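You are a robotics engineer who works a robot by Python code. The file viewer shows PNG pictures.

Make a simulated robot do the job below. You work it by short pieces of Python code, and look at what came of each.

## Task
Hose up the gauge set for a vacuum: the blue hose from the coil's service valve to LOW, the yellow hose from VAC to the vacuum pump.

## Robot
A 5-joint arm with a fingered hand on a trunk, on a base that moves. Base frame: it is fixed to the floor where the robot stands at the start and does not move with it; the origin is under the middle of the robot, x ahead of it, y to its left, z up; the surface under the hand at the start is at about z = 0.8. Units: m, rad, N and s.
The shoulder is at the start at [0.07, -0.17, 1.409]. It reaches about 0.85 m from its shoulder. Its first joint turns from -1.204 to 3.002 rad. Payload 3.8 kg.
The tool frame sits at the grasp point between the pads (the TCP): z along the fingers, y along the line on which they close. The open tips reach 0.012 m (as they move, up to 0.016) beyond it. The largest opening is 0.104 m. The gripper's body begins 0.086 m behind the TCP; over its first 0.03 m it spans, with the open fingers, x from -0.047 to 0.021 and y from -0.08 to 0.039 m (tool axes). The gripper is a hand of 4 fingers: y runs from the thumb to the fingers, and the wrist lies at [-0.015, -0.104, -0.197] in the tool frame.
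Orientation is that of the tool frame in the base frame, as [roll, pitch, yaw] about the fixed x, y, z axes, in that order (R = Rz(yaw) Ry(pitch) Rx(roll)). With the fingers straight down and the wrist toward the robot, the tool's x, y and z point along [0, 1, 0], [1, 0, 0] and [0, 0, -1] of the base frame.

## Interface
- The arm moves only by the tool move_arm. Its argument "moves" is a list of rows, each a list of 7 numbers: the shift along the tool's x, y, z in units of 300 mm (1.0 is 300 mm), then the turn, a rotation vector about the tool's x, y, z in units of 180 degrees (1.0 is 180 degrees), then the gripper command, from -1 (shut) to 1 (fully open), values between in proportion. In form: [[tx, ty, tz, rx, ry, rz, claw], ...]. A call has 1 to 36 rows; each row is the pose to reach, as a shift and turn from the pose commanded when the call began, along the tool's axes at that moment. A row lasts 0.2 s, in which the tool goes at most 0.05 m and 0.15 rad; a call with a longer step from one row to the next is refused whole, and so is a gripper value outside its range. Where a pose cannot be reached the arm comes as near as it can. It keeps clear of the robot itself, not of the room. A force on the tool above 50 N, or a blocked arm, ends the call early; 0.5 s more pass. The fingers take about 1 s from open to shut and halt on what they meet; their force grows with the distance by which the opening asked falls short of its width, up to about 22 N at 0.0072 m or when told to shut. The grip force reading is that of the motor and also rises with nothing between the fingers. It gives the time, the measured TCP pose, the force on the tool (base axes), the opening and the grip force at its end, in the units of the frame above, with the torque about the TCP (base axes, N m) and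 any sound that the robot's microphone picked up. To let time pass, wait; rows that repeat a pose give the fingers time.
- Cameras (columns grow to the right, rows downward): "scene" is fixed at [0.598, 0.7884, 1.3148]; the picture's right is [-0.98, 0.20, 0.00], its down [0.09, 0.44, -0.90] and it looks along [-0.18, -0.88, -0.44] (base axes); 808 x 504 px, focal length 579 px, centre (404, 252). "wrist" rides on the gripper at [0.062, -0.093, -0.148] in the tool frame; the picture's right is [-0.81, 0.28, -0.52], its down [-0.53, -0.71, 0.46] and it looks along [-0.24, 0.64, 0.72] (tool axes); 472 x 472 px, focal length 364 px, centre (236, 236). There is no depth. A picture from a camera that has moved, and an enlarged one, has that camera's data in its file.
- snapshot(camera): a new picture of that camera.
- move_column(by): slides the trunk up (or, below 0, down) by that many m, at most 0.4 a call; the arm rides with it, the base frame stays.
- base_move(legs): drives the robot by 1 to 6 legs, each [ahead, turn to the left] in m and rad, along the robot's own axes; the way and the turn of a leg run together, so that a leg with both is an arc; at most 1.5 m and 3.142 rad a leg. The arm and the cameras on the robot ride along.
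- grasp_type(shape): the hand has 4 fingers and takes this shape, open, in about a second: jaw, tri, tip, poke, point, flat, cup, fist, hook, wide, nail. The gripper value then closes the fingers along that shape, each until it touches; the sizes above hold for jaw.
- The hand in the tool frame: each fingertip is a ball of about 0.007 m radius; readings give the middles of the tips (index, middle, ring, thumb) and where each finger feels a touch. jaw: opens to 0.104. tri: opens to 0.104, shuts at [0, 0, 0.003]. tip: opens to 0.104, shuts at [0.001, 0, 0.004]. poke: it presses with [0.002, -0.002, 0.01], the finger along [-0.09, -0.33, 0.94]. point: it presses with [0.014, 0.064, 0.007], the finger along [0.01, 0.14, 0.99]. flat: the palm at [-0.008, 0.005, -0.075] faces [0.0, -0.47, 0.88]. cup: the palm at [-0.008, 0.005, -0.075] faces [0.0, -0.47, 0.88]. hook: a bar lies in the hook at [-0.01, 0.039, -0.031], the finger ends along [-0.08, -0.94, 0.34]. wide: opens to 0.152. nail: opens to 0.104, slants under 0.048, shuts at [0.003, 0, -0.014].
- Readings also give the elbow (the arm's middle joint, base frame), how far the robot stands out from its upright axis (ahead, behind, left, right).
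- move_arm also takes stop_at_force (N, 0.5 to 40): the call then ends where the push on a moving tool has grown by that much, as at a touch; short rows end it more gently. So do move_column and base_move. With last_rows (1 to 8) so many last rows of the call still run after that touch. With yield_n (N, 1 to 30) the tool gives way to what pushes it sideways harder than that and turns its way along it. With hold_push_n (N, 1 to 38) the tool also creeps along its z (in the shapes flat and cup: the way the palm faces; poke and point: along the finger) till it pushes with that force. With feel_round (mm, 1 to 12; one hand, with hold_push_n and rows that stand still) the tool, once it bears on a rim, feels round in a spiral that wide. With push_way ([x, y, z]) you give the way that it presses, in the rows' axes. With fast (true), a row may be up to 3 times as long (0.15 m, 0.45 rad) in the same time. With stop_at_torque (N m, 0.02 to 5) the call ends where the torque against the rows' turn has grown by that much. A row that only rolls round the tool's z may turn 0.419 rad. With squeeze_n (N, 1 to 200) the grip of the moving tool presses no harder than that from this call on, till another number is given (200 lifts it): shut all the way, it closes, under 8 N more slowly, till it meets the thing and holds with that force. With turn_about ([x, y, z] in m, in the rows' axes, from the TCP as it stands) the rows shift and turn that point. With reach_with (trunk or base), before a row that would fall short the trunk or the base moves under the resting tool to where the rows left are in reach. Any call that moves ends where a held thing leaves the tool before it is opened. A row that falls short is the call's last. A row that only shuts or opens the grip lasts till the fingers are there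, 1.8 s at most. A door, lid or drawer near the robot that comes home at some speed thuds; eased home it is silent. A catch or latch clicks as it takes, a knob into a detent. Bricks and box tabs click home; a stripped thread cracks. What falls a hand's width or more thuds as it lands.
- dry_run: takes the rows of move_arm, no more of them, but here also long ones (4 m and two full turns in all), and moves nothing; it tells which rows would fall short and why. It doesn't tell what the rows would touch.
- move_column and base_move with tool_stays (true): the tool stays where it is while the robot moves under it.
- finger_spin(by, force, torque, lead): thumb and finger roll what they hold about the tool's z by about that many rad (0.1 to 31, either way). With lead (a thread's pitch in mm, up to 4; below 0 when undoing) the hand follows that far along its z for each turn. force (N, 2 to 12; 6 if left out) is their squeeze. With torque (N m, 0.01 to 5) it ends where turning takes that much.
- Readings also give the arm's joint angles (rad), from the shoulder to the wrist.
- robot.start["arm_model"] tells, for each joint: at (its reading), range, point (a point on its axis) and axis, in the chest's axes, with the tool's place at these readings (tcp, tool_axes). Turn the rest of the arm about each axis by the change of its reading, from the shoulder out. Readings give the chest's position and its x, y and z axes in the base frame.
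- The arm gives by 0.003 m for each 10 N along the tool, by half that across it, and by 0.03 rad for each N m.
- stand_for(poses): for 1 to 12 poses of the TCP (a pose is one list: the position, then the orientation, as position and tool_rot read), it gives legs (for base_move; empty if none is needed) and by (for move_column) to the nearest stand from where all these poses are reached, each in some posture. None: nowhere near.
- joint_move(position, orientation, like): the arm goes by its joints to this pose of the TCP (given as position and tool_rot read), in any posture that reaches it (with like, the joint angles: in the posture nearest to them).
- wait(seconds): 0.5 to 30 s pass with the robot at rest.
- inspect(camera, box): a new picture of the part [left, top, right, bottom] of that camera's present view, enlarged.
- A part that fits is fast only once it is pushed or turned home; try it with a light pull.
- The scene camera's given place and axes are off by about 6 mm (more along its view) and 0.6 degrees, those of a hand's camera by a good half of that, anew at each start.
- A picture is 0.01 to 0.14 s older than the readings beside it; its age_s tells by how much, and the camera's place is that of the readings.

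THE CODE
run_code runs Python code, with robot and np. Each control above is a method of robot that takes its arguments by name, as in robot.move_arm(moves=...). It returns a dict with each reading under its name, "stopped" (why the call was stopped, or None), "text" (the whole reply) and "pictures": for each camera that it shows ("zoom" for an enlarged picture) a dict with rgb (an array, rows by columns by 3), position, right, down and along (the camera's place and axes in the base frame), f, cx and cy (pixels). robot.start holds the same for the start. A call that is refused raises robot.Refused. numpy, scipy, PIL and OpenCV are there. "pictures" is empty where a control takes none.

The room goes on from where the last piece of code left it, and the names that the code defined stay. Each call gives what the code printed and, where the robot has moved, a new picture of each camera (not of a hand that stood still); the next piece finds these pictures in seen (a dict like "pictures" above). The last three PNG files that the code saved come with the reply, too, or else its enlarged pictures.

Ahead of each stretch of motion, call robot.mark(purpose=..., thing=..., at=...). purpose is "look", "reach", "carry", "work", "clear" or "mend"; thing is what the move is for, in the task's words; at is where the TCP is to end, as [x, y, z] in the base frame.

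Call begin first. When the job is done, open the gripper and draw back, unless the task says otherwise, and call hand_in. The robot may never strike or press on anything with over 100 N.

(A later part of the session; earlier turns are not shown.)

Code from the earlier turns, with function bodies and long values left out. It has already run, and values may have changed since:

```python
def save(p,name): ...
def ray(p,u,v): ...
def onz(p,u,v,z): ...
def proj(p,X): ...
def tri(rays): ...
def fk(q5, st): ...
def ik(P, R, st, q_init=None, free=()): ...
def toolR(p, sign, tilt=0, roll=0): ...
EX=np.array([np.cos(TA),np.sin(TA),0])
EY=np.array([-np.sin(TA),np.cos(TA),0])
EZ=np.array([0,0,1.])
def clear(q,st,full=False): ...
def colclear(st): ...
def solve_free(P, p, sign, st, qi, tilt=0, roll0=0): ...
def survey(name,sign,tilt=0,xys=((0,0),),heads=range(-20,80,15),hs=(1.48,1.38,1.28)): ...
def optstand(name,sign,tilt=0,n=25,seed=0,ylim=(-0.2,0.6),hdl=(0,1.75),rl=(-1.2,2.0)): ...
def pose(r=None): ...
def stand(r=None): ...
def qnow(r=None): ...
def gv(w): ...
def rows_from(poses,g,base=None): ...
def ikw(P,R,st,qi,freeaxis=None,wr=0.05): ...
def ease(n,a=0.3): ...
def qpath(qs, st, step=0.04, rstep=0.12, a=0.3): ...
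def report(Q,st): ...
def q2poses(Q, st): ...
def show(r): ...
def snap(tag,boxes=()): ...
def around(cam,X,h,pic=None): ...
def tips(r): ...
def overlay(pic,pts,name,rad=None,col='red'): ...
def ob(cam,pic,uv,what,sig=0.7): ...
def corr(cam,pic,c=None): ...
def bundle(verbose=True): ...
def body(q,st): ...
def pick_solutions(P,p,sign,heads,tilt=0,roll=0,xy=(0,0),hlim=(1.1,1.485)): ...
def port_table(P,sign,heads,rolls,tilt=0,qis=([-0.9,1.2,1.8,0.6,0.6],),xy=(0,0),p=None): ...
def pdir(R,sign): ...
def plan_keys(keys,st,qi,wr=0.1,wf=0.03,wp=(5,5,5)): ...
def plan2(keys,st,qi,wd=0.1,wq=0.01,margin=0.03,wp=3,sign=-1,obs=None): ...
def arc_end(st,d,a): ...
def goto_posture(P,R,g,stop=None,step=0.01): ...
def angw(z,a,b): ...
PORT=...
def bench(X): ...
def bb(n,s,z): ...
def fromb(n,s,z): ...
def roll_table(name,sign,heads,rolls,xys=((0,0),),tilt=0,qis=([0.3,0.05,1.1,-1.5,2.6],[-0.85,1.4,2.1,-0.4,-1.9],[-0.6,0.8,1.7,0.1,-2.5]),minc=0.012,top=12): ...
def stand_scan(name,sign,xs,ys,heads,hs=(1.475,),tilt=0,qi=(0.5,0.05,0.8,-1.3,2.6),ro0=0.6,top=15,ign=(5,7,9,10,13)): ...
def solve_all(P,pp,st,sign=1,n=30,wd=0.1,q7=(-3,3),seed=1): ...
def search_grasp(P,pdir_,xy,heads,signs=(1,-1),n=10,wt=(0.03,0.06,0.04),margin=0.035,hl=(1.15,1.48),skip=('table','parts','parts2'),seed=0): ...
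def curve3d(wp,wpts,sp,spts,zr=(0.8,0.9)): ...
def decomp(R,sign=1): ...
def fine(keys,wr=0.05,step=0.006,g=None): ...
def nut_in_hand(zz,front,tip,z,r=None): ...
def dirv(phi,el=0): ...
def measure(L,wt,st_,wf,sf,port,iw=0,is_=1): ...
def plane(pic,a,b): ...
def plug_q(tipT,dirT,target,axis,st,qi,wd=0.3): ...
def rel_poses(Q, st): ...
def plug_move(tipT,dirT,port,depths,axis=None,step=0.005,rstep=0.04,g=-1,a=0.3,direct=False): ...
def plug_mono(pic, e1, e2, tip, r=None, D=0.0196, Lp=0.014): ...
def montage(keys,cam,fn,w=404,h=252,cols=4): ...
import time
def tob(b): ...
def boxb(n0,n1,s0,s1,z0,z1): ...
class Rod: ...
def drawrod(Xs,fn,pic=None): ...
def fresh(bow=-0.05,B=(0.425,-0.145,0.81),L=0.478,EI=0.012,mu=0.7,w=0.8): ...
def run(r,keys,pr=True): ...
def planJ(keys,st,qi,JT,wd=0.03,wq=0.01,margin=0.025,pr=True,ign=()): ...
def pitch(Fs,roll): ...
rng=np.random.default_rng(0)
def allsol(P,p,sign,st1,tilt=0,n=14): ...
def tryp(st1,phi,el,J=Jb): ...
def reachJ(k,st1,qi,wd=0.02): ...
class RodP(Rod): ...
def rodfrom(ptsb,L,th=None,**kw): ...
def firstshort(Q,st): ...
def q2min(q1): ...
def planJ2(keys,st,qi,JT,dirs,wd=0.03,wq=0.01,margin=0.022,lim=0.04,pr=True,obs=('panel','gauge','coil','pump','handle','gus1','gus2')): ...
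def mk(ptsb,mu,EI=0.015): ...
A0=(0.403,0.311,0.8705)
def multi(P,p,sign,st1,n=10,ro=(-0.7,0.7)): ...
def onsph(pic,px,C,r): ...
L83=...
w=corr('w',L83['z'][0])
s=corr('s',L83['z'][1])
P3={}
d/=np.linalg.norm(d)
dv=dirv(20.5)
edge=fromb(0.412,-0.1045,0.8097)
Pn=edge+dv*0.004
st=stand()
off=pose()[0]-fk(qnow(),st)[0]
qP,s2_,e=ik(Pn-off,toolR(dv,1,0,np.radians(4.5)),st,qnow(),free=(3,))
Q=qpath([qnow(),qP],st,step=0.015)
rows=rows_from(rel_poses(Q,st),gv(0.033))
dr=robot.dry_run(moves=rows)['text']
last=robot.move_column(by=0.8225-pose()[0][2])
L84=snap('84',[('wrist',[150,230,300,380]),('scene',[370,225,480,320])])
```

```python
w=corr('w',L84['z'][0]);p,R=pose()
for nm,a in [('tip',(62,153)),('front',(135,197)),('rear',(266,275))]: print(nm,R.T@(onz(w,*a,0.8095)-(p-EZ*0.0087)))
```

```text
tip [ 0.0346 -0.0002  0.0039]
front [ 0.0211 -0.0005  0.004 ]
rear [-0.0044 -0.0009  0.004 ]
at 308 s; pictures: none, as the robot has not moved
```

```python
last=robot.move_column(by=-0.0095,stop_at_force=2.5);show(last)
last=robot.move_arm(moves=[[0,0,0,0,0,0,-1],[0,0,0,0,0,0,-1]]);show(last)
L85=snap('85',[('wrist',[150,230,300,380]),('scene',[380,240,440,290])])
```

```text
{'t': 309.2, 'stopped': 'the force on the tool changed by as much as was asked; the commanded pose is now the measured one', 'position': [0.4034, -0.1452, 0.813], 'tool_rot': [-3.063, 0.0, 0.358], 'force': [-0.5, 0.8, 0.0], 'moment': [0.01, 0.0, 0.01], 'gripper_width': 0.034, 'gripper_force': 0.1, 'joint angles': [-0.094, 0.45, 0.0, 1.45, 0.0, -1.707, 2.203], 'chest position': [-0.1139, -0.1837, 1.4087], 'robot x, y, heading': [-0.1134, -0.1826, 1.026]}
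fingertips: [[0.0093, 0.023, 0.0043], [-0.0096, 0.0241, 0.004], [-0.0243, -0.007, -0.0553], [0.0001, -0.025, 0.003]]
stopped: the force on the tool changed by as much as was asked; the commanded pose is now the measured one
{'t': 311.1, 'stopped': None, 'position': [0.4032, -0.1445, 0.8137], 'tool_rot': [-3.061, 0.0, 0.36], 'force': [0.8, 1.1, 1.6], 'moment': [0.06, -0.02, -0.01], 'gripper_width': 0.009, 'gripper_force': 22.0, 'joint angles': [-0.093, 0.45, 0.0, 1.452, 0.0, -1.707, 2.203], 'chest position': [-0.1142, -0.1837, 1.4088], 'robot x, y, heading': [-0.1134, -0.1826, 1.026]}
mean force: [0.1, 0.1, 0.49]
fingertips: [[0.0081, 0.0107, 0.0043], [-0.0097, 0.009, 0.0036], [-0.0249, -0.0068, -0.0608], [0.0001, -0.0163, 0.0025]]
touch: [[0.0081, 0.0065, 0.005], [-0.0094, 0.0054, 0.0043], -, [-0.0007, -0.0113, 0.0043]]
joints allow a turn about the tool's z of: [0.0, 0.0]
at 311 s; pictures: scene, wrist, z1.png, z2.png
```

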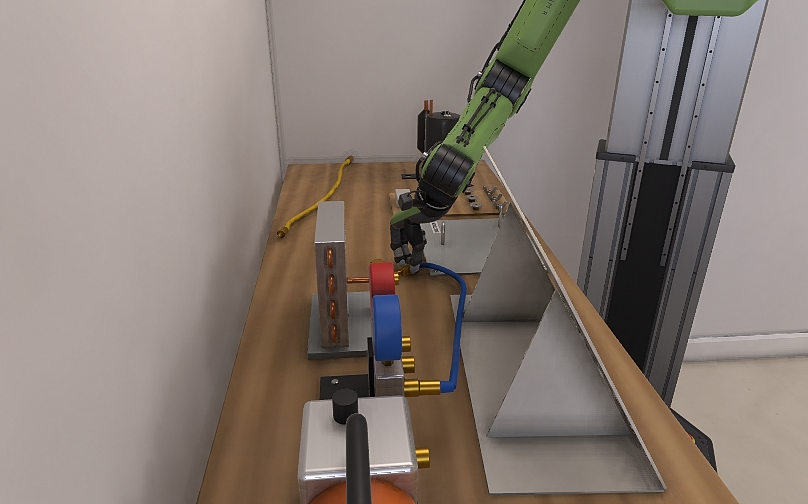

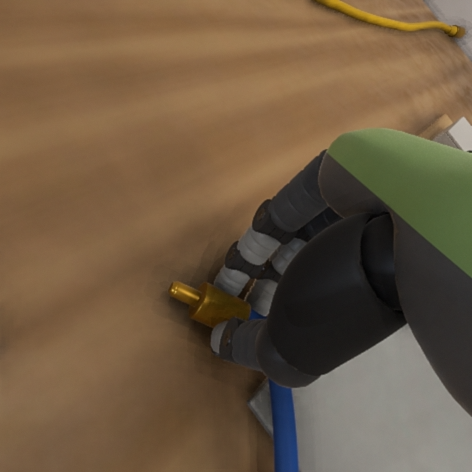

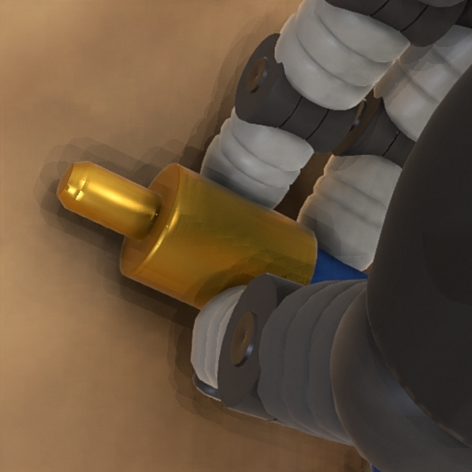

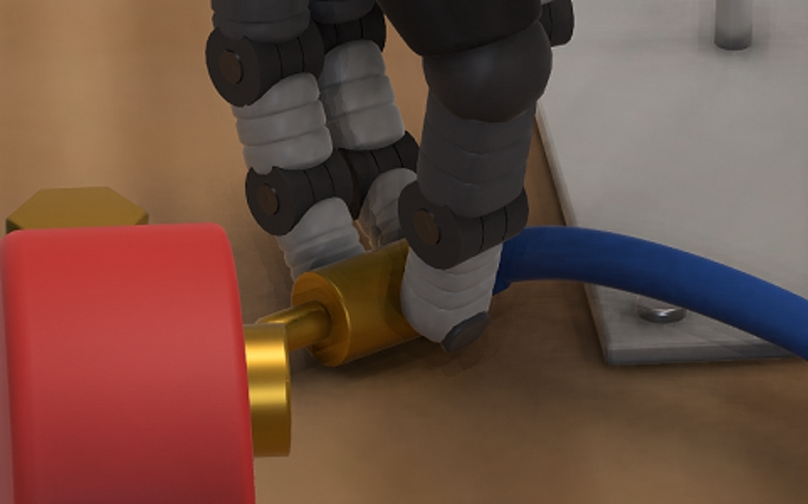

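```python
plug_mono(corr('w',L85['z'][0]),(176,164),(122,269),(68,187),D=0.0178)
JT=np.array([-0.0195,0.001,0.0035]);dT=np.array([0.99,-0.13,0.0]);dT/=np.linalg.norm(dT)
robot.mark(purpose='carry',thing='blue hose, second end',at=[0.405,0.006,0.872])
last=robot.move_column(by=1.486-stand()[3],stop_at_force=6);show(last)
st=stand();qs=[qnow()]
for Jp,phi in [((0.407,-0.07,0.876),6),((0.402,-0.025,0.872),-2)]:
    q,e=plug_q(JT,dT,fromb(*Jp),dirv(phi,-2),st,qs[-1],wd=0.1);qs.append(q);print(q.round(2),round(e,4),clear(q,st,True))
Q=qpath(qs,st,step=0.01,rstep=0.05);report(Q,st);rows=rows_from(rel_poses(Q,st),-1);dr=robot.dry_run(moves=rows)['text'];print(dr[:60])
if 'every row' in dr and min(clear(q,st) for q in Q)>0.01:
    last=robot.move_arm(moves=rows+[rows[-1]]*3);show(last)
L86=snap('86',[('wrist',[150,230,300,380]),('scene',[380,220,490,340])])
```

```text
front [ 0.4204 -0.1352  0.8044] in tool [ 0.0194 -0.0019  0.0095]
  dir [0.84 0.54 0.08] in tool [ 0.97 -0.22 -0.07]
  dir [ 0.82  0.24 -0.52] in tool [0.85 0.11 0.51]
{'t': 316.6, 'stopped': 'the held thing left the tool; the commanded pose is now the measured one', 'position': [0.4044, -0.1445, 0.8886], 'tool_rot': [-3.064, 0.0, 0.36], 'force': [-0.6, -0.3, 0.3], 'moment': [0.02, 0.01, 0.03], 'gripper_width': 0.0, 'gripper_force': 8.7, 'joint angles': [-0.094, 0.452, 0.0, 1.456, 0.0, -1.712, 2.203], 'chest position': [-0.1123, -0.1828, 1.4837], 'robot x, y, heading': [-0.1134, -0.1826, 1.026]}
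fingertips: [[0.0089, 0.0024, 0.0038], [-0.0089, 0.0034, 0.0039], [-0.0251, -0.0073, -0.0551], [0.0001, -0.007, 0.0028]]
stopped: the held thing left the tool; the commanded pose is now the measured one
[ 0.21  0.38  1.05 -1.81  2.43] 0.0 {'panel': (0.029, 19), 'coil': (0.043, 3)}
[ 0.37  0.33  0.83 -1.78  2.54] 0.0 {'panel': (0.03, 18), 'coil': (0.036, 3), 'valve': (0.036, 12)}
16 rows; end [ 0.4176 -0.0684  0.877 ] [ 0.37  0.33  0.83 -1.78  2.54] {'panel': (0.02, 0), 'coil': (0.036, 3), 'valve': (0.036, 12)}
every row is in reach
fingertips at the last pose, as now be
{'t': 320.9, 'stopped': None, 'position': [0.4168, -0.0682, 0.8743], 'tool_rot': [-3.127, 0.037, -0.167], 'force': [0.8, 0.5, 0.6], 'moment': [0.01, 0.01, -0.02], 'gripper_width': 0.0, 'gripper_force': 21.8, 'joint angles': [0.372, 0.332, 0.0, 0.826, 0.0, -1.777, 2.541], 'chest position': [-0.1123, -0.1827, 1.4837], 'robot x, y, heading': [-0.1134, -0.1826, 1.026]}
mean force: [-0.24, -0.25, -0.17]
fingertips: [[0.004, 0.0037, 0.0038], [-0.0098, 0.001, 0.0026], [-0.0254, -0.0045, -0.0662], [-0.0015, -0.0035, 0.0008]]
joints allow a turn about the tool's z of: [0.0, 0.0]
at 321 s; pictures: scene, wrist, z1.png, z2.png
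```

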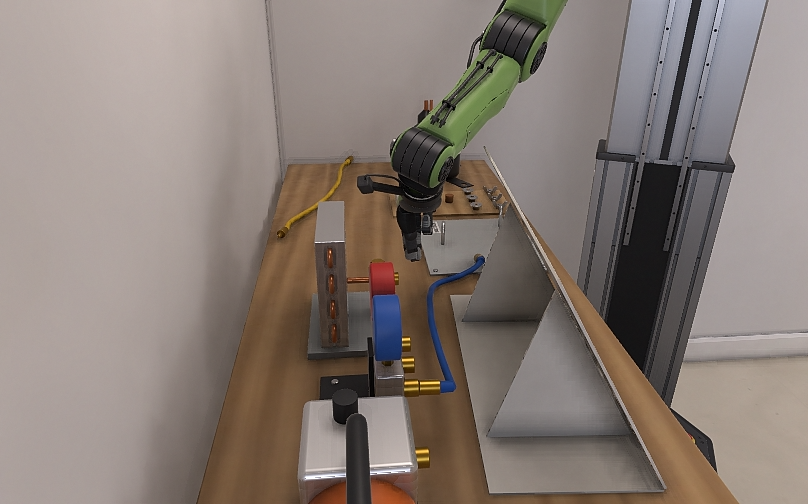

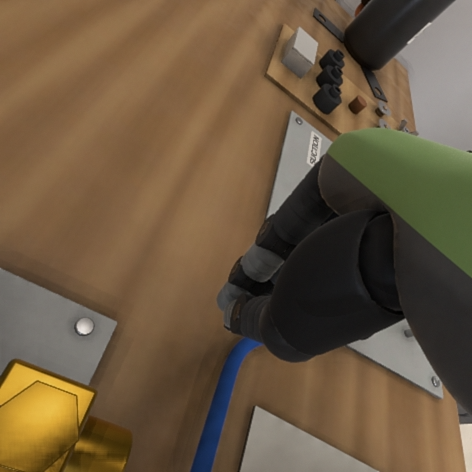

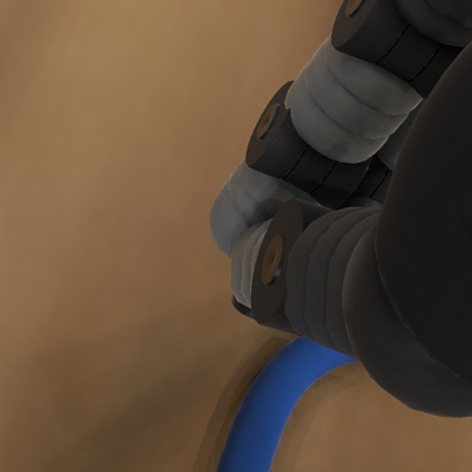

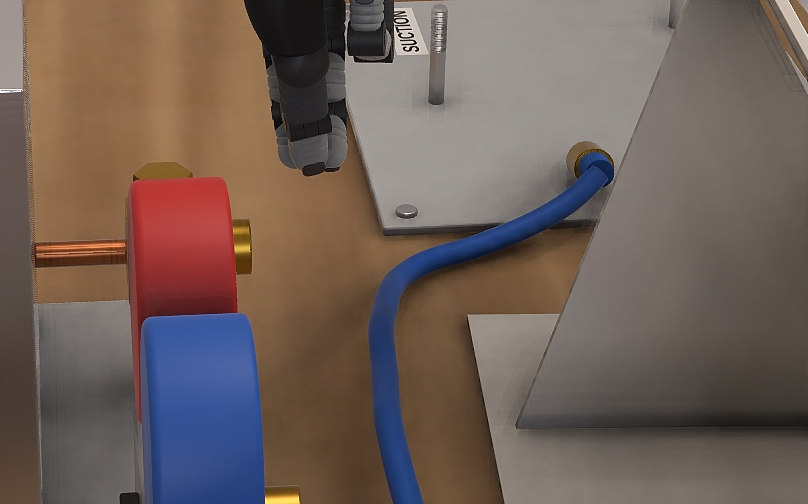

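```python
t0=time.time()
L87=snap('87',[('scene',[420,235,510,320]),('scene',[400,270,500,400])])
s=corr('s',L87['z'][0])
def mk2(ptsb,mu,tot,cen=14,wid=1.5,EI=0.015):
    th_=np.exp(-0.5*((np.arange(19)-cen)/wid)**2);th_*=np.radians(tot)/th_.sum()
    r=rodfrom(ptsb,0.485,th_,EI=EI,mu=mu);r.ky=1e3;r.c=th_*r.l
    for i in range(8): r.step()
    return r
for tot,cen in [(95,14),(125,14),(150,14),(125,15),(150,15)]:
    r=mk2([A0,(0.38,0.2,0.83),(0.355,0.077,0.81),(0.34,-0.02,0.81),(0.36,-0.055,0.81),(0.425,-0.06,0.812)],0.6,tot,cen)
    Xs,Fs=run(r,[(0.425,-0.06,0.812),(0.42,-0.03,0.812),(0.415,-0.03,0.85),(0.40,0.01,0.868),(0.385,0.047,0.871),(0.4075,0.047,0.87)],False);print(tot,cen,[F[-1].round(1).tolist() for F in Fs],round(time.time()-t0))
drawrod(Xs,'a.png')
```

```text
95 14 [[0.7, -0.8, -0.0], [1.4, -1.0, 0.0], [0.9, -1.0, 0.4], [1.3, -0.8, 1.1], [1.1, -0.4, 1.6], [1.1, -0.5, 1.1]] 5
125 14 [[0.3, -0.2, -0.0], [0.9, -0.5, -0.0], [0.5, -0.4, 0.2], [0.9, -0.4, 0.7], [0.8, -0.2, 1.0], [0.7, -0.3, 0.6]] 9
150 14 [[0.1, -0.0, -0.0], [0.5, -0.3, -0.0], [0.3, -0.1, 0.1], [0.8, -0.1, 0.5], [0.6, -0.0, 0.6], [0.4, -0.1, 0.3]] 18
125 15 [[0.1, -0.1, -0.0], [0.6, -0.4, -0.0], [0.3, -0.4, 0.1], [0.5, -0.6, 0.5], [0.4, -0.7, 0.8], [0.5, -0.7, 0.5]] 27
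150 15 [[0.0, -0.1, -0.0], [0.2, -0.1, -0.0], [0.0, -0.0, -0.1], [0.2, -0.3, 0.1], [0.2, -0.7, 0.3], [0.1, -0.6, 0.0]] 35
at 321 s; pictures: z1.png, z2.png, a.png
```

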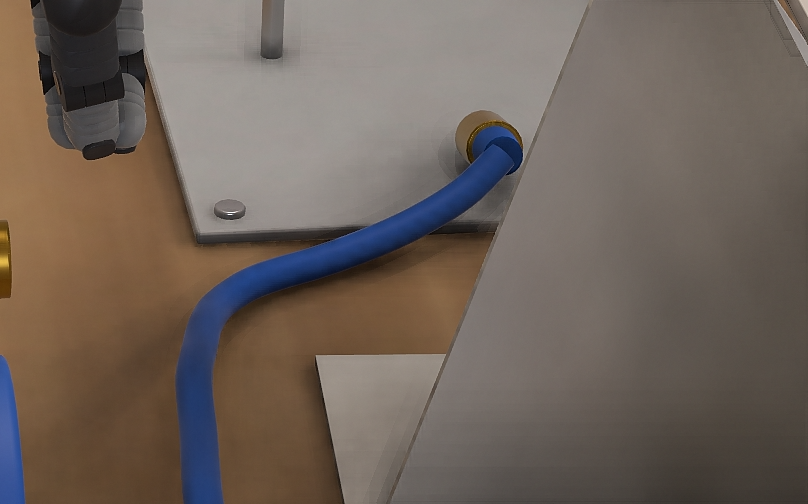

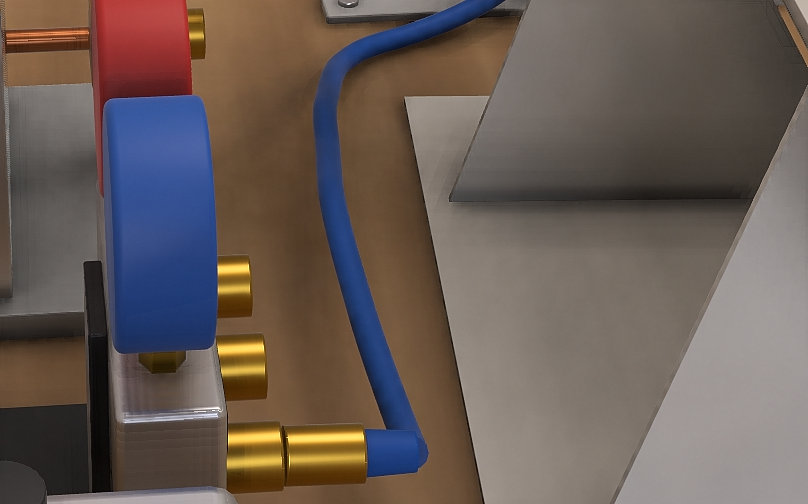

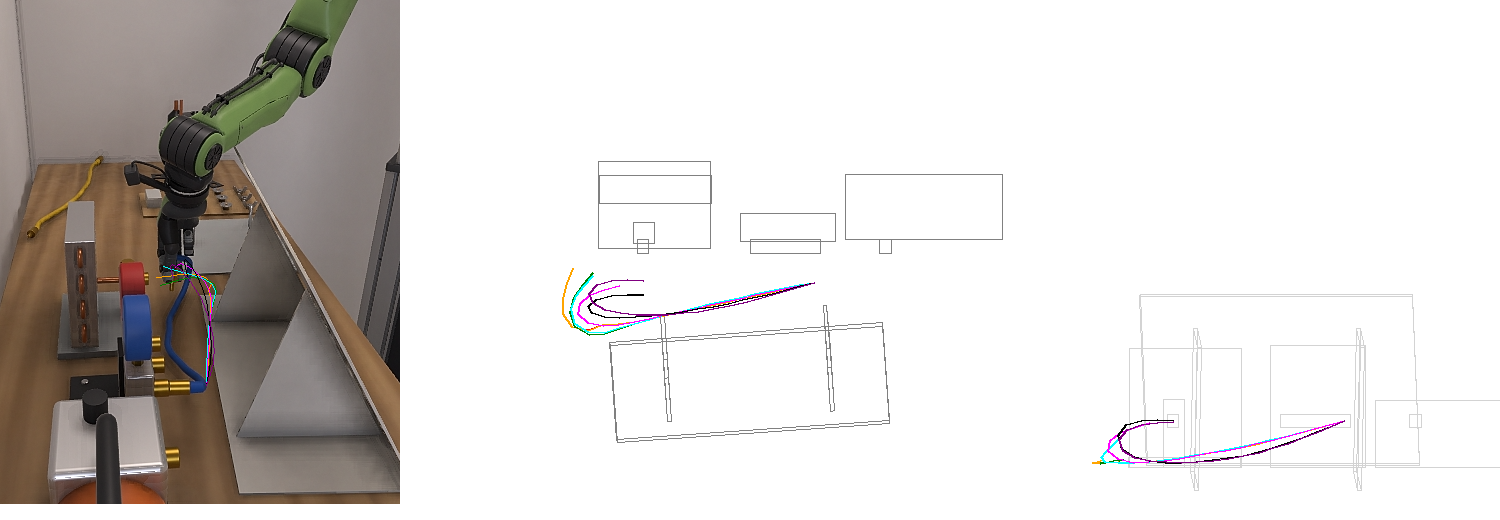

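```python
t0=time.time();out=[]
for hd in (25,35,45,55,62):
  for x in (-0.18,-0.12,-0.06,0.0):
    for y in (-0.30,-0.24,-0.18,-0.12):
      st1=np.array([x,y,np.radians(hd),1.483])
      if colclear(st1)<0.02: continue
      q1,ro1,e1=solve_free(PORT['SV']-EX*0.034,EX,1,st1,np.array([0.3,0.1,1,-1.5,2.4]),0,0.4)
      if e1>3e-4 or q1[2]<0.45 or q1[1]<q2min(q1[0])+0.02: continue
      for phi in (-25,-10,5):
        q,s2_,e=ik(fromb(0.425,-0.035,0.812),toolR(dirv(phi),1,0,0),st1,np.array([0.3,0.3,1.0,-1.8,2.4]),free=(3,))
        if e<1e-3 and 1.38<s2_[3]<1.485 and q[2]>0.3: out.append((round(min(clear(q,s2_),clear(q1,st1)),3),x,y,hd,phi,round(s2_[3],3),round(np.degrees(ro1)),q.round(2).tolist(),clear(q,s2_,True)))
out.sort(key=lambda o:-o[0]);print(time.time()-t0)
for o in out[:12]: print(o)
```

```text
14.080977201461792
(np.float64(0.003), -0.06, -0.12, 55, -10, np.float64(1.403), 12, [0.08, 0.33, 1.31, -1.96, 2.58], {'panel': (0.003, 18), 'coil': (0.01, 4), 'table': (0.032, 12), 'valve': (0.031, 5), 'coilbase': (0.031, 12)})
(np.float64(0.003), -0.06, -0.18, 62, -10, np.float64(1.475), 8, [0.26, 0.29, 0.79, -1.65, 2.67], {'panel': (0.003, 18), 'coil': (0.01, 4), 'table': (0.032, 12), 'valve': (0.031, 5), 'coilbase': (0.031, 12)})
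(np.float64(-0.004), -0.12, -0.18, 62, -10, np.float64(1.456), 7, [0.43, 0.36, 0.54, -1.56, 2.57], {'panel': (-0.004, 18), 'coil': (0.01, 4), 'table': (0.032, 12), 'valve': (0.031, 5), 'coilbase': (0.031, 12)})
(np.float64(-0.009), -0.06, -0.12, 62, 5, np.float64(1.438), 2, [-0.05, 0.38, 1.29, -1.77, 2.48], {'panel': (-0.009, 18), 'coil': (0.037, 4), 'table': (0.032, 12), 'gus1': (0.052, 0), 'valve': (0.036, 5), 'coilbase': (0.038, 12)})
(np.float64(-0.013), -0.12, -0.18, 55, -25, np.float64(1.426), 16, [0.59, 0.3, 0.43, -1.64, 2.72], {'panel': (0.008, 17), 'coil': (-0.013, 4), 'table': (0.032, 12), 'valve': (0.027, 2), 'coilbase': (0.025, 12)})
(np.float64(-0.013), -0.06, -0.18, 55, -25, np.float64(1.469), 19, [0.45, 0.22, 0.54, -1.62, 2.8], {'panel': (0.021, 17), 'coil': (-0.013, 4), 'table': (0.032, 12), 'valve': (0.027, 2), 'coilbase': (0.025, 12)})
(np.float64(-0.013), 0.0, -0.18, 55, -25, np.float64(1.459), 24, [0.22, 0.16, 0.98, -1.83, 2.88], {'panel': (0.024, 17), 'coil': (-0.013, 4), 'table': (0.032, 12), 'valve': (0.027, 2), 'coilbase': (0.025, 12)})
(np.float64(-0.014), -0.12, -0.12, 55, -10, np.float64(1.414), 10, [0.25, 0.38, 1.0, -1.81, 2.51], {'panel': (-0.014, 18), 'coil': (0.01, 4), 'table': (0.032, 12), 'valve': (0.031, 5), 'coilbase': (0.031, 12)})
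(np.float64(-0.027), -0.12, -0.12, 62, 5, np.float64(1.459), 1, [0.13, 0.42, 0.94, -1.58, 2.4], {'panel': (-0.027, 18), 'coil': (0.037, 4), 'table': (0.032, 12), 'gus1': (0.051, 20), 'valve': (0.036, 5), 'coilbase': (0.038, 12)})
at 321 s; pictures: none, as the robot has not moved
```

```python
s=corr('s',L87['z'][0])
print('joint',[bench(onz(s,503,155,z)).round(3) for z in (0.813,0.827)],'nut',[bench(onz(s,487,137,z)).round(3) for z in (0.813,0.818)],'dist',0.0178/angw(s,(456,140),(518,133)))
o,dv=ray(s,487,137);print(bench(o+dv*0.0178/angw(s,(456,140),(520,133))))
JM=np.array([0.0285,0,0.003]);t0=time.time()
cN=fromb(0.296,-0.118,0.818);dN=dirv(-85,-20)
keysM=[(0.40,0.0,1.04),(0.37,0.20,1.08),(0.365,0.30,1.05),(0.375,0.31,0.97),(0.385,0.28,0.915),(0.39,0.21,0.885),(0.39,0.12,0.878)]
for x,y,hd in [(-0.12,-0.08,45),(-0.06,-0.08,45),(0.0,-0.086,45),(-0.06,-0.02,35),(-0.06,-0.08,35),(-0.06,-0.14,45),(-0.113,-0.183,59)]:
    st1=np.array([x,y,np.radians(hd),1.483])
    q,s2_,e=ik(cN,toolR(dN,-1,0,0),st1,np.array([-0.7,0.6,1.7,-0.3,1.3]),free=(3,))
    q1,ro1,e1=solve_free(PORT['SV']-EX*0.032,EX,-1,st1,np.array([0.4,0.2,0.9,-1.4,-0.8]),0,0.8)
    qs=planJ2(keysM,st1,np.array([0.2,0.1,1.7,-1.8,0.0]),JM,[-EY*0.6-EX*0.8]*7,wd=0.02,wq=0.003,margin=0.02,pr=False)
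    print((x,y,hd),'pick',q.round(2),round(s2_[3],3),round(e,4),round(clear(q,s2_),3),'| SV',q1.round(2),round(np.degrees(ro1)),round(e1,4),round(clear(q1,st1),3),'| A err',[float(np.linalg.norm(fk(q,st1)[0]+fk(q,st1)[1]@JM-fromb(*k)).round(3)) for q,k in zip(qs[1:],keysM)],round(min(clear(q,st1) for q in qs[1:]),3),round(time.time()-t0))
```

```text
joint [array([ 0.277, -0.108,  0.813]), array([ 0.283, -0.082,  0.827])] nut [array([ 0.279, -0.121,  0.813]), array([ 0.281, -0.112,  0.818])] dist 0.9961149702031423
[0.3107 0.0073 0.8798]
(-0.12, -0.08, 45) pick [-0.13  0.26  0.39  0.42  0.94] 1.599 0.0 0.024 | SV [ 0.55  0.19  0.61 -1.33 -0.8 ] 50 0.0 0.014 | A err [0.0, 0.0, 0.0, 0.0, 0.013, 0.012, 0.0] 0.018 1
(-0.06, -0.08, 45) pick [-0.03  0.2   0.03  0.68  0.88] 1.61 0.0087 0.021 | SV [ 0.31  0.14  1.03 -1.49 -0.74] 48 0.0 0.014 | A err [0.0, 0.0, 0.0, 0.0, 0.0, 0.0, 0.0] 0.02 2
(0.0, -0.086, 45) pick [-0.09  0.15  0.03  0.74  0.86] 1.615 0.023 0.018 | SV [ 0.12  0.08  1.32 -1.54 -0.7 ] 44 0.0 0.014 | A err [0.0, 0.0, 0.0, 0.0, 0.0, 0.0, 0.0] 0.02 3
(-0.06, -0.02, 35) pick [-0.7   0.39  1.49 -0.09  1.01] 1.474 0.0 0.024 | SV [ 0.26  0.1   1.13 -1.47 -0.89] 44 0.0 0.014 | A err [0.0, 0.0, 0.0, 0.0, 0.0, 0.0, 0.0] 0.02 4
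(-0.06, -0.08, 35) pick [-0.61  0.26  1.51 -0.19  0.87] 1.482 0.0 0.024 | SV [ 0.33  0.03  1.06 -1.41 -0.87] 39 0.0 0.015 | A err [0.0, 0.0, 0.0, 0.0, 0.002, 0.0, 0.0] 0.02 5
(-0.06, -0.14, 45) pick [0.04 0.15 0.03 0.61 0.84] 1.615 0.019 0.018 | SV [ 0.4   0.08  0.93 -1.41 -0.72] 43 0.0 0.014 | A err [0.0, 0.0, 0.0, 0.0, 0.01, 0.002, 0.0] 0.019 7
(-0.113, -0.183, 59) pick [0.05 0.25 0.03 0.54 1.09] 1.606 0.0391 0.018 | SV [ 0.82  0.26  0.04 -1.07 -0.65] 52 0.0088 0.006 | A err [0.0, 0.0, 0.0, 0.0, 0.011, 0.035, 0.013] 0.012 8
at 321 s; pictures: none, as the robot has not moved
```

```python
Bn=fromb(0.28,-0.115,0.818)
L90=snap('L90',[around('scene',Bn,35)])
save(L90['s'],'s.png');save(L90['w'],'w.png')
print(proj(corr('w',L90['w']),Bn))
```

```text
[355.5686 307.0378]
at 321 s; pictures: z1.png, s.png, w.png
```

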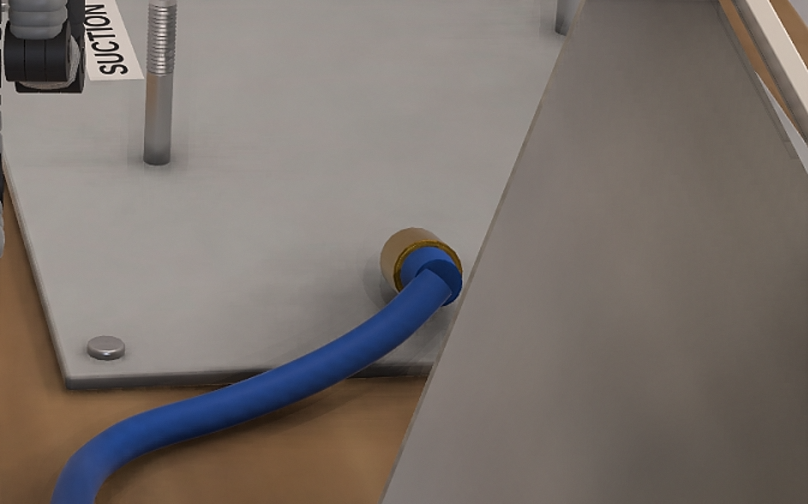

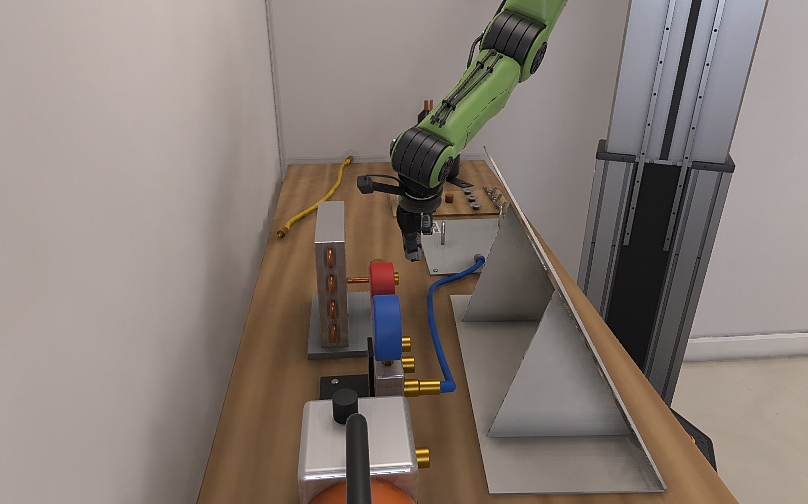

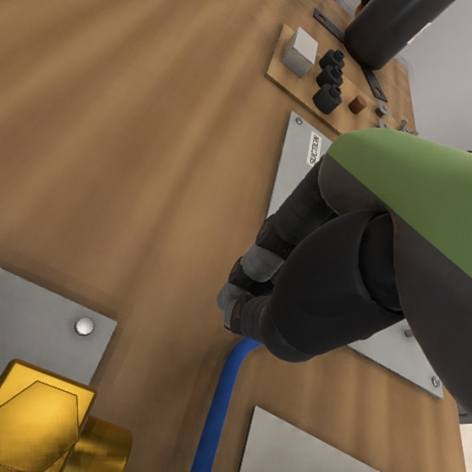

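```python
import time
def pick_scan(P,pdir,sign,stands,qinits,tilt=0,rolls=(0,),hmax=1.487):
    out=[]
    for s3 in stands:
        if colclear((s3[0],s3[1],np.radians(s3[2])))<0.015: continue
        for ro in rolls:
            R=toolR(pdir,sign,tilt,np.radians(ro));sol=[]
            for qi in qinits:
                q,s,e=ik(P,R,(s3[0],s3[1],np.radians(s3[2]),1.42),np.array(qi,float),free=(3,))
                if e<4e-4 and s[3]<hmax and q[1]>q2min(q[0]) and q[2]>0.25 and abs(q[3])<1.96 and abs(q[4])<2.96 and not any(np.abs(q-o).max()<0.03 for o in sol):
                    sol.append(q);c={k:v for k,v in clear(q,s,True).items() if k!='table'}
                    out.append((s3,ro,round(s[3],3),q.round(2).tolist(),c))
    return out
t0=time.time()
stands=[(x,y,h) for x in (-0.12,-0.06) for y in (-0.2,-0.1,0.0) for h in (35,47,59)]
qin=[(-0.7,0.4,1.5,-1.2,-2.1),(-0.3,0.3,0.8,-1.5,-2.5),(0,0.1,1.0,-1.6,2.9),(-0.7,1.0,1.5,-1.2,-2.1),(-0.7,0.8,1.2,1.2,-2.1)]
o=pick_scan(fromb(0.28,-0.115,0.815),dirv(-85),1,stands,qin)
for a in o: print(a)
print(time.time()-t0)
```

```text
6.8504273891448975
at 321 s; pictures: none, as the robot has not moved
```

```python
t0=time.time()
P=fromb(0.28,-0.115,0.815);res=[]
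for s3 in [(-0.11,-0.18,59),(-0.08,-0.1,45),(-0.06,-0.02,35),(-0.1,-0.1,55)]:
  for h in (1.3,1.4,1.48):
    st=(s3[0],s3[1],np.radians(s3[2]),h);sol=[]
    for i in range(25):
        qi=np.array([rng.uniform(-1.1,1),rng.uniform(-0.3,2.0),rng.uniform(0.3,2.4),rng.uniform(-2,2),rng.uniform(-3,3)])
        q,ro,e=solve_free(P,dirv(-85),1,st,qi,0,rng.uniform(-1,1))
        if e<3e-4 and not any(np.abs(q-o).max()<0.03 for o in sol):
            sol.append(q);print(s3,h,q.round(2),'roll',round(np.degrees(ro)),clear(q,st,True))
print(time.time()-t0)
```

```text
(-0.11, -0.18, 59) 1.3 [-0.63  0.3   2.32 -1.55 -2.  ] roll 53 {'table': (-0.008, 10), 'stud3': (-0.007, 8)}
(-0.11, -0.18, 59) 1.4 [-0.57  0.23  1.95 -1.27 -2.06] roll 50 {'table': (-0.005, 10), 'stud3': (-0.005, 8)}
(-0.11, -0.18, 59) 1.48 [-0.46  0.18  1.61 -1.04 -2.11] roll 48 {'table': (-0.004, 10), 'stud3': (-0.005, 8)}
(-0.08, -0.1, 45) 1.3 [-0.71  0.25  2.36 -1.48 -2.26] roll 51 {'table': (-0.007, 10), 'stud3': (-0.006, 8)}
(-0.08, -0.1, 45) 1.4 [-0.64  0.18  2.   -1.21 -2.33] roll 48 {'table': (-0.004, 10), 'stud3': (-0.005, 8)}
(-0.08, -0.1, 45) 1.48 [-0.53  0.14  1.65 -1.   -2.37] roll 47 {'table': (-0.003, 10), 'stud3': (-0.004, 8)}
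(-0.06, -0.02, 35) 1.3 [-0.87  0.36  2.37 -1.25 -2.32] roll 55 {'table': (-0.011, 10), 'stud3': (-0.008, 8)}
(-0.06, -0.02, 35) 1.4 [-0.75  0.24  1.99 -1.02 -2.43] roll 53 {'table': (-0.008, 10), 'stud3': (-0.007, 8)}
(-0.06, -0.02, 35) 1.48 [-0.62  0.18  1.65 -0.83 -2.5 ] roll 51 {'table': (-0.007, 10), 'stud3': (-0.006, 8)}
(-0.1, -0.1, 55) 1.3 [-0.87  0.45  2.35 -1.34 -1.9 ] roll 54 {'table': (-0.01, 10), 'stud3': (-0.008, 8)}
(-0.1, -0.1, 55) 1.4 [-0.74  0.31  1.98 -1.1  -2.04] roll 52 {'table': (-0.007, 10), 'stud3': (-0.006, 8)}
(-0.1, -0.1, 55) 1.48 [-0.61  0.24  1.64 -0.9  -2.12] roll 50 {'table': (-0.006, 10), 'stud3': (-0.006, 8)}
23.662999629974365
at 321 s; pictures: none, as the robot has not moved
```

```python
t0=time.time()
P=fromb(0.28,-0.115,0.818)
for s3 in [(x,y,h) for x in (-0.08,-0.05) for y in (-0.13,-0.08,-0.03) for h in (25,35,45)]:
    cc=colclear((s3[0],s3[1],np.radians(s3[2])))
    if cc<0.015: print(s3,'col',round(cc,3));continue
    txt=f'{s3} col {cc:.3f} '
    st=(s3[0],s3[1],np.radians(s3[2]),1.48)
    for el in (0,-20):
        q,ro,e=solve_free(P,dirv(-85,el),-1,st,np.array([-0.7,0.39,1.49,-0.09,1.0]))
        c={k:v for k,v in clear(q,st,True).items() if k!='table' and v[0]<0.035}
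        txt+=f'\n    pick el{el} {q.round(2)} ro {np.degrees(ro):.0f} e {e:.4f} {c}'
    for d in (0.034,0.0125):
        q,ro,e=solve_free(PORT['SV']-EX*d,EX,-1,st,np.array([0.26,0.1,1.13,-1.47,-0.89]),0,0.7)
        c={k:v for k,v in clear(q,st,True).items() if k!='table' and v[0]<0.035}
        txt+=f'\n    SV {d} {q.round(2)} ro {np.degrees(ro):.0f} e {e:.4f} {c}'
    print(txt)
print(time.time()-t0)
```

```text
(-0.08, -0.13, 25) col 0.170 
    pick el0 [-0.13  0.02  1.45 -1.25  0.35] ro 33 e 0.0000 {'panel': (0.031, 4)}
    pick el-20 [-0.47  0.04  1.46 -0.15  0.53] ro -8 e 0.0000 {}
    SV 0.034 [ 0.51 -0.14  0.78 -1.21 -0.97] ro 29 e 0.0000 {'panel': (0.015, 4), 'valve': (0.024, 13)}
    SV 0.0125 [ 0.63 -0.12  0.56 -1.13 -0.97] ro 30 e 0.0000 {'valve': (0.016, 13)}
(-0.08, -0.13, 35) col 0.150 
    pick el0 [-0.31  0.13  1.59 -1.09  0.57] ro 24 e 0.0000 {}
    pick el-20 [-0.53  0.16  1.54 -0.31  0.77] ro 1 e 0.0000 {'stud': (0.031, 8)}
    SV 0.034 [ 0.46 -0.02  0.86 -1.31 -0.85] ro 36 e 0.0000 {'panel': (0.014, 4), 'valve': (0.026, 13)}
    SV 0.0125 [ 0.56  0.    0.69 -1.25 -0.86] ro 37 e 0.0000 {'valve': (0.018, 13)}
(-0.08, -0.13, 45) col 0.130 
    pick el0 [-0.45  0.23  1.65 -0.99  0.82] ro 21 e 0.0000 {}
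    pick el-20 [-0.61  0.27  1.57 -0.35  1.02] ro 7 e 0.0000 {'stud': (0.029, 8)}
    SV 0.034 [ 0.45  0.1   0.85 -1.4  -0.73] ro 45 e 0.0000 {'panel': (0.012, 4), 'valve': (0.027, 13)}
    SV 0.0125 [ 0.54  0.12  0.69 -1.34 -0.75] ro 46 e 0.0000 {'panel': (0.033, 4), 'valve': (0.02, 13)}
(-0.08, -0.08, 25) col 0.175 
    pick el0 [-0.31  0.11  1.59 -1.03  0.4 ] ro 21 e 0.0000 {}
    pick el-20 [-0.52  0.14  1.44 -0.06  0.63] ro -9 e 0.0000 {'stud3': (0.034, 11)}
    SV 0.034 [ 0.43 -0.08  0.92 -1.3  -1.  ] ro 32 e 0.0000 {'panel': (0.015, 4), 'valve': (0.025, 13)}
    SV 0.0125 [ 0.52 -0.06  0.76 -1.25 -1.  ] ro 33 e 0.0000 {'valve': (0.017, 13)}
(-0.08, -0.08, 35) col 0.155 
    pick el0 [-0.44  0.22  1.64 -0.92  0.64] ro 18 e 0.0000 {}
    pick el-20 [-0.6   0.26  1.52 -0.2   0.87] ro -0 e 0.0000 {'stud': (0.032, 8)}
    SV 0.034 [ 0.39  0.04  0.97 -1.39 -0.87] ro 40 e 0.0000 {'panel': (0.013, 4), 'valve': (0.027, 13)}
    SV 0.0125 [ 0.47  0.06  0.83 -1.34 -0.89] ro 41 e 0.0000 {'panel': (0.034, 4), 'valve': (0.019, 13)}
(-0.08, -0.08, 45) col 0.135 
    pick el0 [-0.57  0.32  1.67 -0.86  0.9 ] ro 17 e 0.0000 {}
    pick el-20 [-0.69  0.36  1.54 -0.25  1.11] ro 7 e 0.0000 {'stud': (0.029, 8)}
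    SV 0.034 [ 0.37  0.16  0.94 -1.47 -0.75] ro 49 e 0.0000 {'panel': (0.012, 4), 'valve': (0.028, 13)}
    SV 0.0125 [ 0.45  0.17  0.81 -1.42 -0.77] ro 50 e 0.0000 {'panel': (0.033, 4), 'valve': (0.021, 13)}
(-0.08, -0.03, 25) col 0.180 
    pick el0 [-0.44  0.21  1.63 -0.8   0.48] ro 13 e 0.0000 {}
    pick el-20 [-0.57  0.25  1.41  0.03  0.73] ro -10 e 0.0000 {'stud3': (0.033, 11)}
    SV 0.034 [ 0.37 -0.02  1.01 -1.37 -1.03] ro 36 e 0.0000 {'panel': (0.014, 4), 'valve': (0.026, 13)}
    SV 0.0125 [ 0.46 -0.    0.87 -1.32 -1.03] ro 37 e 0.0000 {'valve': (0.018, 13)}
(-0.08, -0.03, 35) col 0.160 
    pick el0 [-0.55  0.32  1.65 -0.77  0.74] ro 14 e 0.0000 {}
    pick el-20 [-0.66  0.36  1.47 -0.1   0.97] ro -0 e 0.0000 {'stud': (0.032, 8)}
    SV 0.034 [ 0.33  0.1   1.04 -1.45 -0.89] ro 44 e 0.0000 {'panel': (0.012, 4), 'valve': (0.027, 13)}
    SV 0.0125 [ 0.4   0.12  0.92 -1.41 -0.91] ro 45 e 0.0000 {'panel': (0.031, 17), 'valve': (0.02, 13)}
(-0.08, -0.03, 45) col 0.140 
    pick el0 [-0.67  0.4   1.65 -0.73  0.99] ro 15 e 0.0000 {}
    pick el-20 [-0.76  0.45  1.48 -0.13  1.2 ] ro 7 e 0.0000 {'stud': (0.029, 8)}
    SV 0.034 [ 0.3   0.21  1.   -1.52 -0.77] ro 54 e 0.0000 {'panel': (0.013, 4), 'valve': (0.028, 13)}
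    SV 0.0125 [ 0.37  0.23  0.88 -1.47 -0.79] ro 54 e 0.0000 {'panel': (0.028, 17), 'valve': (0.021, 13), 'coilbase': (0.034, 10)}
(-0.05, -0.13, 25) col 0.140 
    pick el0 [-0.17  0.    1.48 -1.3   0.35] ro 36 e 0.0000 {'panel': (0.028, 4)}
    pick el-20 [-0.54  0.01  1.49 -0.14  0.5 ] ro -7 e 0.0000 {}
    SV 0.034 [ 0.37 -0.16  0.99 -1.27 -0.98] ro 27 e 0.0000 {'panel': (0.016, 4), 'valve': (0.023, 13)}
    SV 0.0125 [ 0.46 -0.14  0.85 -1.23 -0.98] ro 28 e 0.0000 {'valve': (0.015, 13)}
(-0.05, -0.13, 35) col 0.120 
    pick el0 [-0.36  0.1   1.63 -1.12  0.56] ro 27 e 0.0000 {}
    pick el-20 [-0.59  0.13  1.57 -0.31  0.74] ro 3 e 0.0000 {'stud': (0.03, 8)}
    SV 0.034 [ 0.35 -0.04  1.05 -1.36 -0.85] ro 34 e 0.0000 {'panel': (0.014, 4), 'valve': (0.025, 13)}
    SV 0.0125 [ 0.42 -0.02  0.92 -1.33 -0.85] ro 36 e 0.0000 {'valve': (0.018, 13)}
(-0.05, -0.13, 45) col 0.100 
    pick el0 [-0.49  0.19  1.69 -1.02  0.8 ] ro 23 e 0.0000 {}
    pick el-20 [-0.66  0.23  1.6  -0.36  0.98] ro 9 e 0.0000 {'stud': (0.028, 8)}
    SV 0.034 [ 0.33  0.08  1.04 -1.46 -0.71] ro 43 e 0.0000 {'panel': (0.012, 4), 'valve': (0.027, 13)}
    SV 0.0125 [ 0.41  0.1   0.91 -1.42 -0.73] ro 45 e 0.0000 {'panel': (0.033, 4), 'valve': (0.02, 13)}
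(-0.05, -0.08, 25) col 0.145 
    pick el0 [-0.35  0.09  1.63 -1.07  0.39] ro 24 e 0.0000 {}
    pick el-20 [-0.58  0.12  1.48 -0.05  0.61] ro -8 e 0.0000 {}
    SV 0.034 [ 0.31 -0.1   1.1  -1.35 -1.  ] ro 30 e 0.0000 {'panel': (0.015, 4), 'valve': (0.024, 13)}
    SV 0.0125 [ 0.39 -0.08  0.98 -1.32 -1.  ] ro 32 e 0.0000 {'valve': (0.016, 13)}
(-0.05, -0.08, 35) col 0.125 
    pick el0 [-0.49  0.19  1.68 -0.96  0.63] ro 21 e 0.0000 {}
    pick el-20 [-0.65  0.23  1.55 -0.2   0.84] ro 1 e 0.0000 {'stud': (0.031, 8)}
    SV 0.034 [ 0.28  0.02  1.14 -1.43 -0.86] ro 38 e 0.0000 {'panel': (0.013, 4), 'valve': (0.026, 13)}
    SV 0.0125 [ 0.35  0.04  1.02 -1.41 -0.87] ro 40 e 0.0000 {'panel': (0.029, 17), 'valve': (0.019, 13)}
(-0.05, -0.08, 45) col 0.105 
    pick el0 [-0.61  0.28  1.7  -0.89  0.88] ro 20 e 0.0000 {}
    pick el-20 [-0.74  0.32  1.57 -0.25  1.08] ro 8 e 0.0000 {'stud': (0.028, 8)}
    SV 0.034 [ 0.26  0.13  1.11 -1.52 -0.73] ro 48 e 0.0000 {'panel': (0.012, 4), 'valve': (0.028, 13)}
    SV 0.0125 [ 0.33  0.15  1.   -1.49 -0.75] ro 49 e 0.0000 {'panel': (0.029, 17), 'valve': (0.021, 13)}
(-0.05, -0.03, 25) col 0.150 
    pick el0 [-0.49  0.19  1.67 -0.83  0.47] ro 15 e 0.0000 {}
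    pick el-20 [-0.63  0.23  1.45  0.03  0.72] ro -9 e 0.0000 {}
    SV 0.034 [ 0.26 -0.04  1.17 -1.41 -1.02] ro 35 e 0.0000 {'panel': (0.014, 4), 'valve': (0.025, 13)}
    SV 0.0125 [ 0.34 -0.02  1.06 -1.39 -1.03] ro 36 e 0.0000 {'panel': (0.026, 17), 'valve': (0.018, 13)}
(-0.05, -0.03, 35) col 0.130 
    pick el0 [-0.6   0.29  1.69 -0.79  0.72] ro 16 e 0.0000 {}
    pick el-20 [-0.71  0.33  1.51 -0.1   0.94] ro 1 e 0.0000 {'stud': (0.031, 8)}
    SV 0.034 [ 0.23  0.08  1.2  -1.49 -0.88] ro 43 e 0.0000 {'panel': (0.012, 4), 'valve': (0.027, 13)}
    SV 0.0125 [ 0.3   0.1   1.09 -1.46 -0.89] ro 44 e 0.0000 {'panel': (0.022, 17), 'valve': (0.02, 13)}
(-0.05, -0.03, 45) col 0.111 
    pick el0 [-0.71  0.37  1.69 -0.75  0.97] ro 18 e 0.0000 {}
    pick el-20 [-0.8   0.41  1.51 -0.13  1.17] ro 9 e 0.0000 {'stud': (0.028, 8)}
    SV 0.034 [ 0.2   0.19  1.16 -1.57 -0.74] ro 53 e 0.0000 {'panel': (0.012, 17), 'valve': (0.028, 13)}
    SV 0.0125 [ 0.27  0.21  1.05 -1.54 -0.76] ro 54 e 0.0000 {'panel': (0.022, 17), 'valve': (0.021, 13)}
2.1206412315368652
at 321 s; pictures: none, as the robot has not moved
```

```python
keysP=[(0.30,-0.09,0.88),(0.37,-0.06,0.97)]+keysM+[(0.385,0.047,0.872)]
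dirsP=[-dirv(-85,-10),-dirv(-70,0)]+[-dirv(-50),-dirv(-30),-dirv(-20),-dirv(-10),-EX,-EX,-EX,-EX]
for s3 in [(-0.055,-0.12,35),(-0.06,-0.07,35),(-0.06,-0.02,35)]:
    st=(s3[0],s3[1],np.radians(s3[2]),1.48);print(s3)
    q,ro,e=solve_free(fromb(0.28,-0.115,0.818),dirv(-85,-20),-1,st,np.array([-0.7,0.39,1.49,-0.09,1.0]))
    qs=planJ2(keysP,st,q,JM,dirsP)
```

```text
(-0.055, -0.12, 35)
(0.3, -0.09, 0.88) [-0.63  0.24  1.84 -0.58  0.76] J [ 0.3  -0.09  0.88] {'phi': 97.7, 'tilt': 14.8, 'roll': 2.6} {}
(0.37, -0.06, 0.97) [-0.53  0.36  2.08 -0.78  0.56] J [ 0.37 -0.06  0.97] {'phi': 112.6, 'tilt': 4.9, 'roll': -8.1} {}
(0.4, 0.0, 1.04) [-0.47  0.33  2.13 -0.55  0.32] J [ 0.4  -0.    1.04] {'phi': 125.5, 'tilt': -0.3, 'roll': -26.9} {}
(0.37, 0.2, 1.08) [ 0.48 -0.2   1.55 -1.77 -0.25] J [0.37 0.2  1.08] {'phi': 144.3, 'tilt': 5.7, 'roll': 19.3} {}
(0.365, 0.3, 1.05) [ 0.81 -0.29  0.82 -1.44 -0.37] J [0.365 0.3   1.05 ] {'phi': 158.0, 'tilt': 6.2, 'roll': 21.8} {'panel': (0.052, 9)}
(0.375, 0.31, 0.97) [ 0.78 -0.28  0.6  -1.03 -0.58] J [0.375 0.31  0.97 ] {'phi': 167.3, 'tilt': -1.5, 'roll': 13.7} {'panel': (0.045, 5), 'gauge': (0.03, 13)}
(0.385, 0.28, 0.915) [ 0.88 -0.25  0.25 -0.84 -0.75] J [0.384 0.277 0.927] {'phi': 176.7, 'tilt': -5.1, 'roll': 18.1} {'panel': (0.02, 3), 'gauge': (0.021, 8)}
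(0.39, 0.21, 0.885) [ 0.79 -0.23  0.29 -0.96 -1.61] J [0.391 0.209 0.886] {'phi': -134.7, 'tilt': -8.2, 'roll': 27.6} {'panel': (0.021, 3), 'gauge': (0.041, 12), 'gus2': (0.053, 10)}
(0.39, 0.12, 0.878) [ 0.56 -0.12  0.72 -1.26 -1.12] J [0.39  0.12  0.878] {'phi': -167.2, 'tilt': 1.0, 'roll': 31.2} {'panel': (0.022, 4), 'gauge': (0.022, 8)}
(0.385, 0.047, 0.872) [ 0.43 -0.03  0.9  -1.41 -0.87] J [0.385 0.047 0.872] {'phi': 175.5, 'tilt': 4.0, 'roll': 38.3} {'panel': (0.026, 4), 'coil': (0.059, 6), 'valve': (0.029, 13), 'coilbase': (0.059, 10)}
(-0.06, -0.07, 35)
(0.3, -0.09, 0.88) [-0.7   0.37  1.82 -0.48  0.89] J [ 0.3  -0.09  0.88] {'phi': 97.7, 'tilt': 14.4, 'roll': 1.8} {}
(0.37, -0.06, 0.97) [-0.63  0.56  2.08 -0.71  0.76] J [ 0.37 -0.06  0.97] {'phi': 112.2, 'tilt': 4.0, 'roll': -7.2} {}
(0.4, 0.0, 1.04) [-0.56  0.6   2.14 -0.5   0.58] J [ 0.4  -0.    1.04] {'phi': 127.5, 'tilt': -0.1, 'roll': -23.9} {}
(0.37, 0.2, 1.08) [ 0.09 -0.15  2.03 -1.39 -0.2 ] J [0.37 0.2  1.08] {'phi': 134.3, 'tilt': 0.8, 'roll': -5.4} {'panel': (0.056, 12)}
(0.365, 0.3, 1.05) [ 0.64 -0.24  1.16 -1.58 -0.42] J [0.365 0.3   1.05 ] {'phi': 156.6, 'tilt': 4.7, 'roll': 20.4} {'panel': (0.053, 9)}
(0.375, 0.31, 0.97) [ 0.62 -0.23  0.91 -1.22 -0.64] J [0.375 0.31  0.97 ] {'phi': 167.6, 'tilt': -2.2, 'roll': 15.5} {'panel': (0.044, 5), 'gauge': (0.03, 13)}
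(0.385, 0.28, 0.915) [ 0.86 -0.21  0.29 -0.98 -0.92] J [0.385 0.279 0.919] {'phi': -174.0, 'tilt': -3.5, 'roll': 24.6} {'panel': (0.021, 3), 'gauge': (0.022, 8), 'gus2': (0.053, 9)}
(0.39, 0.21, 0.885) [ 0.81 -0.16  0.27 -1.05 -1.35] J [0.391 0.209 0.886] {'phi': -151.0, 'tilt': -0.4, 'roll': 30.3} {'panel': (0.021, 3), 'gauge': (0.027, 6)}
(0.39, 0.12, 0.878) [ 0.47 -0.07  0.88 -1.37 -1.21] J [0.39  0.12  0.878] {'phi': -164.0, 'tilt': 2.1, 'roll': 34.2} {'panel': (0.022, 3), 'gauge': (0.022, 6)}
(0.385, 0.047, 0.872) [ 0.36  0.03  1.01 -1.47 -0.9 ] J [0.385 0.047 0.872] {'phi': 175.7, 'tilt': 3.3, 'roll': 41.7} {'panel': (0.022, 4), 'table': (0.06, 10), 'valve': (0.03, 13), 'coilbase': (0.056, 10)}
(-0.06, -0.02, 35)
(0.3, -0.09, 0.88) [-0.78  0.51  1.78 -0.38  1.03] J [ 0.3  -0.09  0.88] {'phi': 97.7, 'tilt': 14.2, 'roll': 2.3} {}
(0.37, -0.06, 0.97) [-0.74  0.77  2.06 -0.65  0.98] J [ 0.37 -0.06  0.97] {'phi': 111.9, 'tilt': 3.2, 'roll': -4.2} {}
(0.4, 0.0, 1.04) [-0.68  0.9   2.15 -0.52  0.86] J [ 0.4  -0.    1.04] {'phi': 128.7, 'tilt': -0.1, 'roll': -16.6} {}
(0.37, 0.2, 1.08) [-0.27 -0.08  2.17 -0.77 -0.12] J [0.37 0.2  1.08] {'phi': 126.7, 'tilt': -1.9, 'roll': -28.0} {'panel': (0.036, 12)}
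(0.365, 0.3, 1.05) [ 0.47 -0.19  1.47 -1.64 -0.45] J [0.365 0.3   1.05 ] {'phi': 154.8, 'tilt': 1.5, 'roll': 17.2} {'panel': (0.052, 12)}
(0.375, 0.31, 0.97) [ 0.51 -0.19  1.13 -1.35 -0.68] J [0.375 0.31  0.97 ] {'phi': 167.5, 'tilt': -2.9, 'roll': 18.0} {'panel': (0.043, 5), 'gauge': (0.029, 13)}
(0.385, 0.28, 0.915) [ 0.68 -0.16  0.65 -1.22 -1.  ] J [0.385 0.28  0.915] {'phi': -172.3, 'tilt': -1.3, 'roll': 27.6} {'panel': (0.022, 3), 'gauge': (0.022, 8), 'pump': (0.054, 13), 'gus2': (0.05, 9)}
(0.39, 0.21, 0.885) [ 0.61 -0.11  0.65 -1.29 -1.32] J [0.39  0.21  0.885] {'phi': -155.3, 'tilt': 2.5, 'roll': 32.3} {'panel': (0.022, 3), 'gauge': (0.022, 6)}
(0.39, 0.12, 0.878) [ 0.39 -0.02  1.01 -1.45 -1.31] J [0.39  0.12  0.878] {'phi': -159.7, 'tilt': 3.6, 'roll': 37.0} {'panel': (0.022, 3), 'gauge': (0.022, 6)}
(0.385, 0.047, 0.872) [ 0.33  0.09  1.02 -1.53 -0.92] J [0.385 0.047 0.872] {'phi': 175.1, 'tilt': 5.0, 'roll': 46.9} {'panel': (0.022, 17), 'coil': (0.056, 2), 'gauge': (0.058, 2), 'table': (0.053, 10), 'valve': (0.03, 13), 'coilbase': (0.051, 10)}
at 321 s; pictures: none, as the robot has not moved
```

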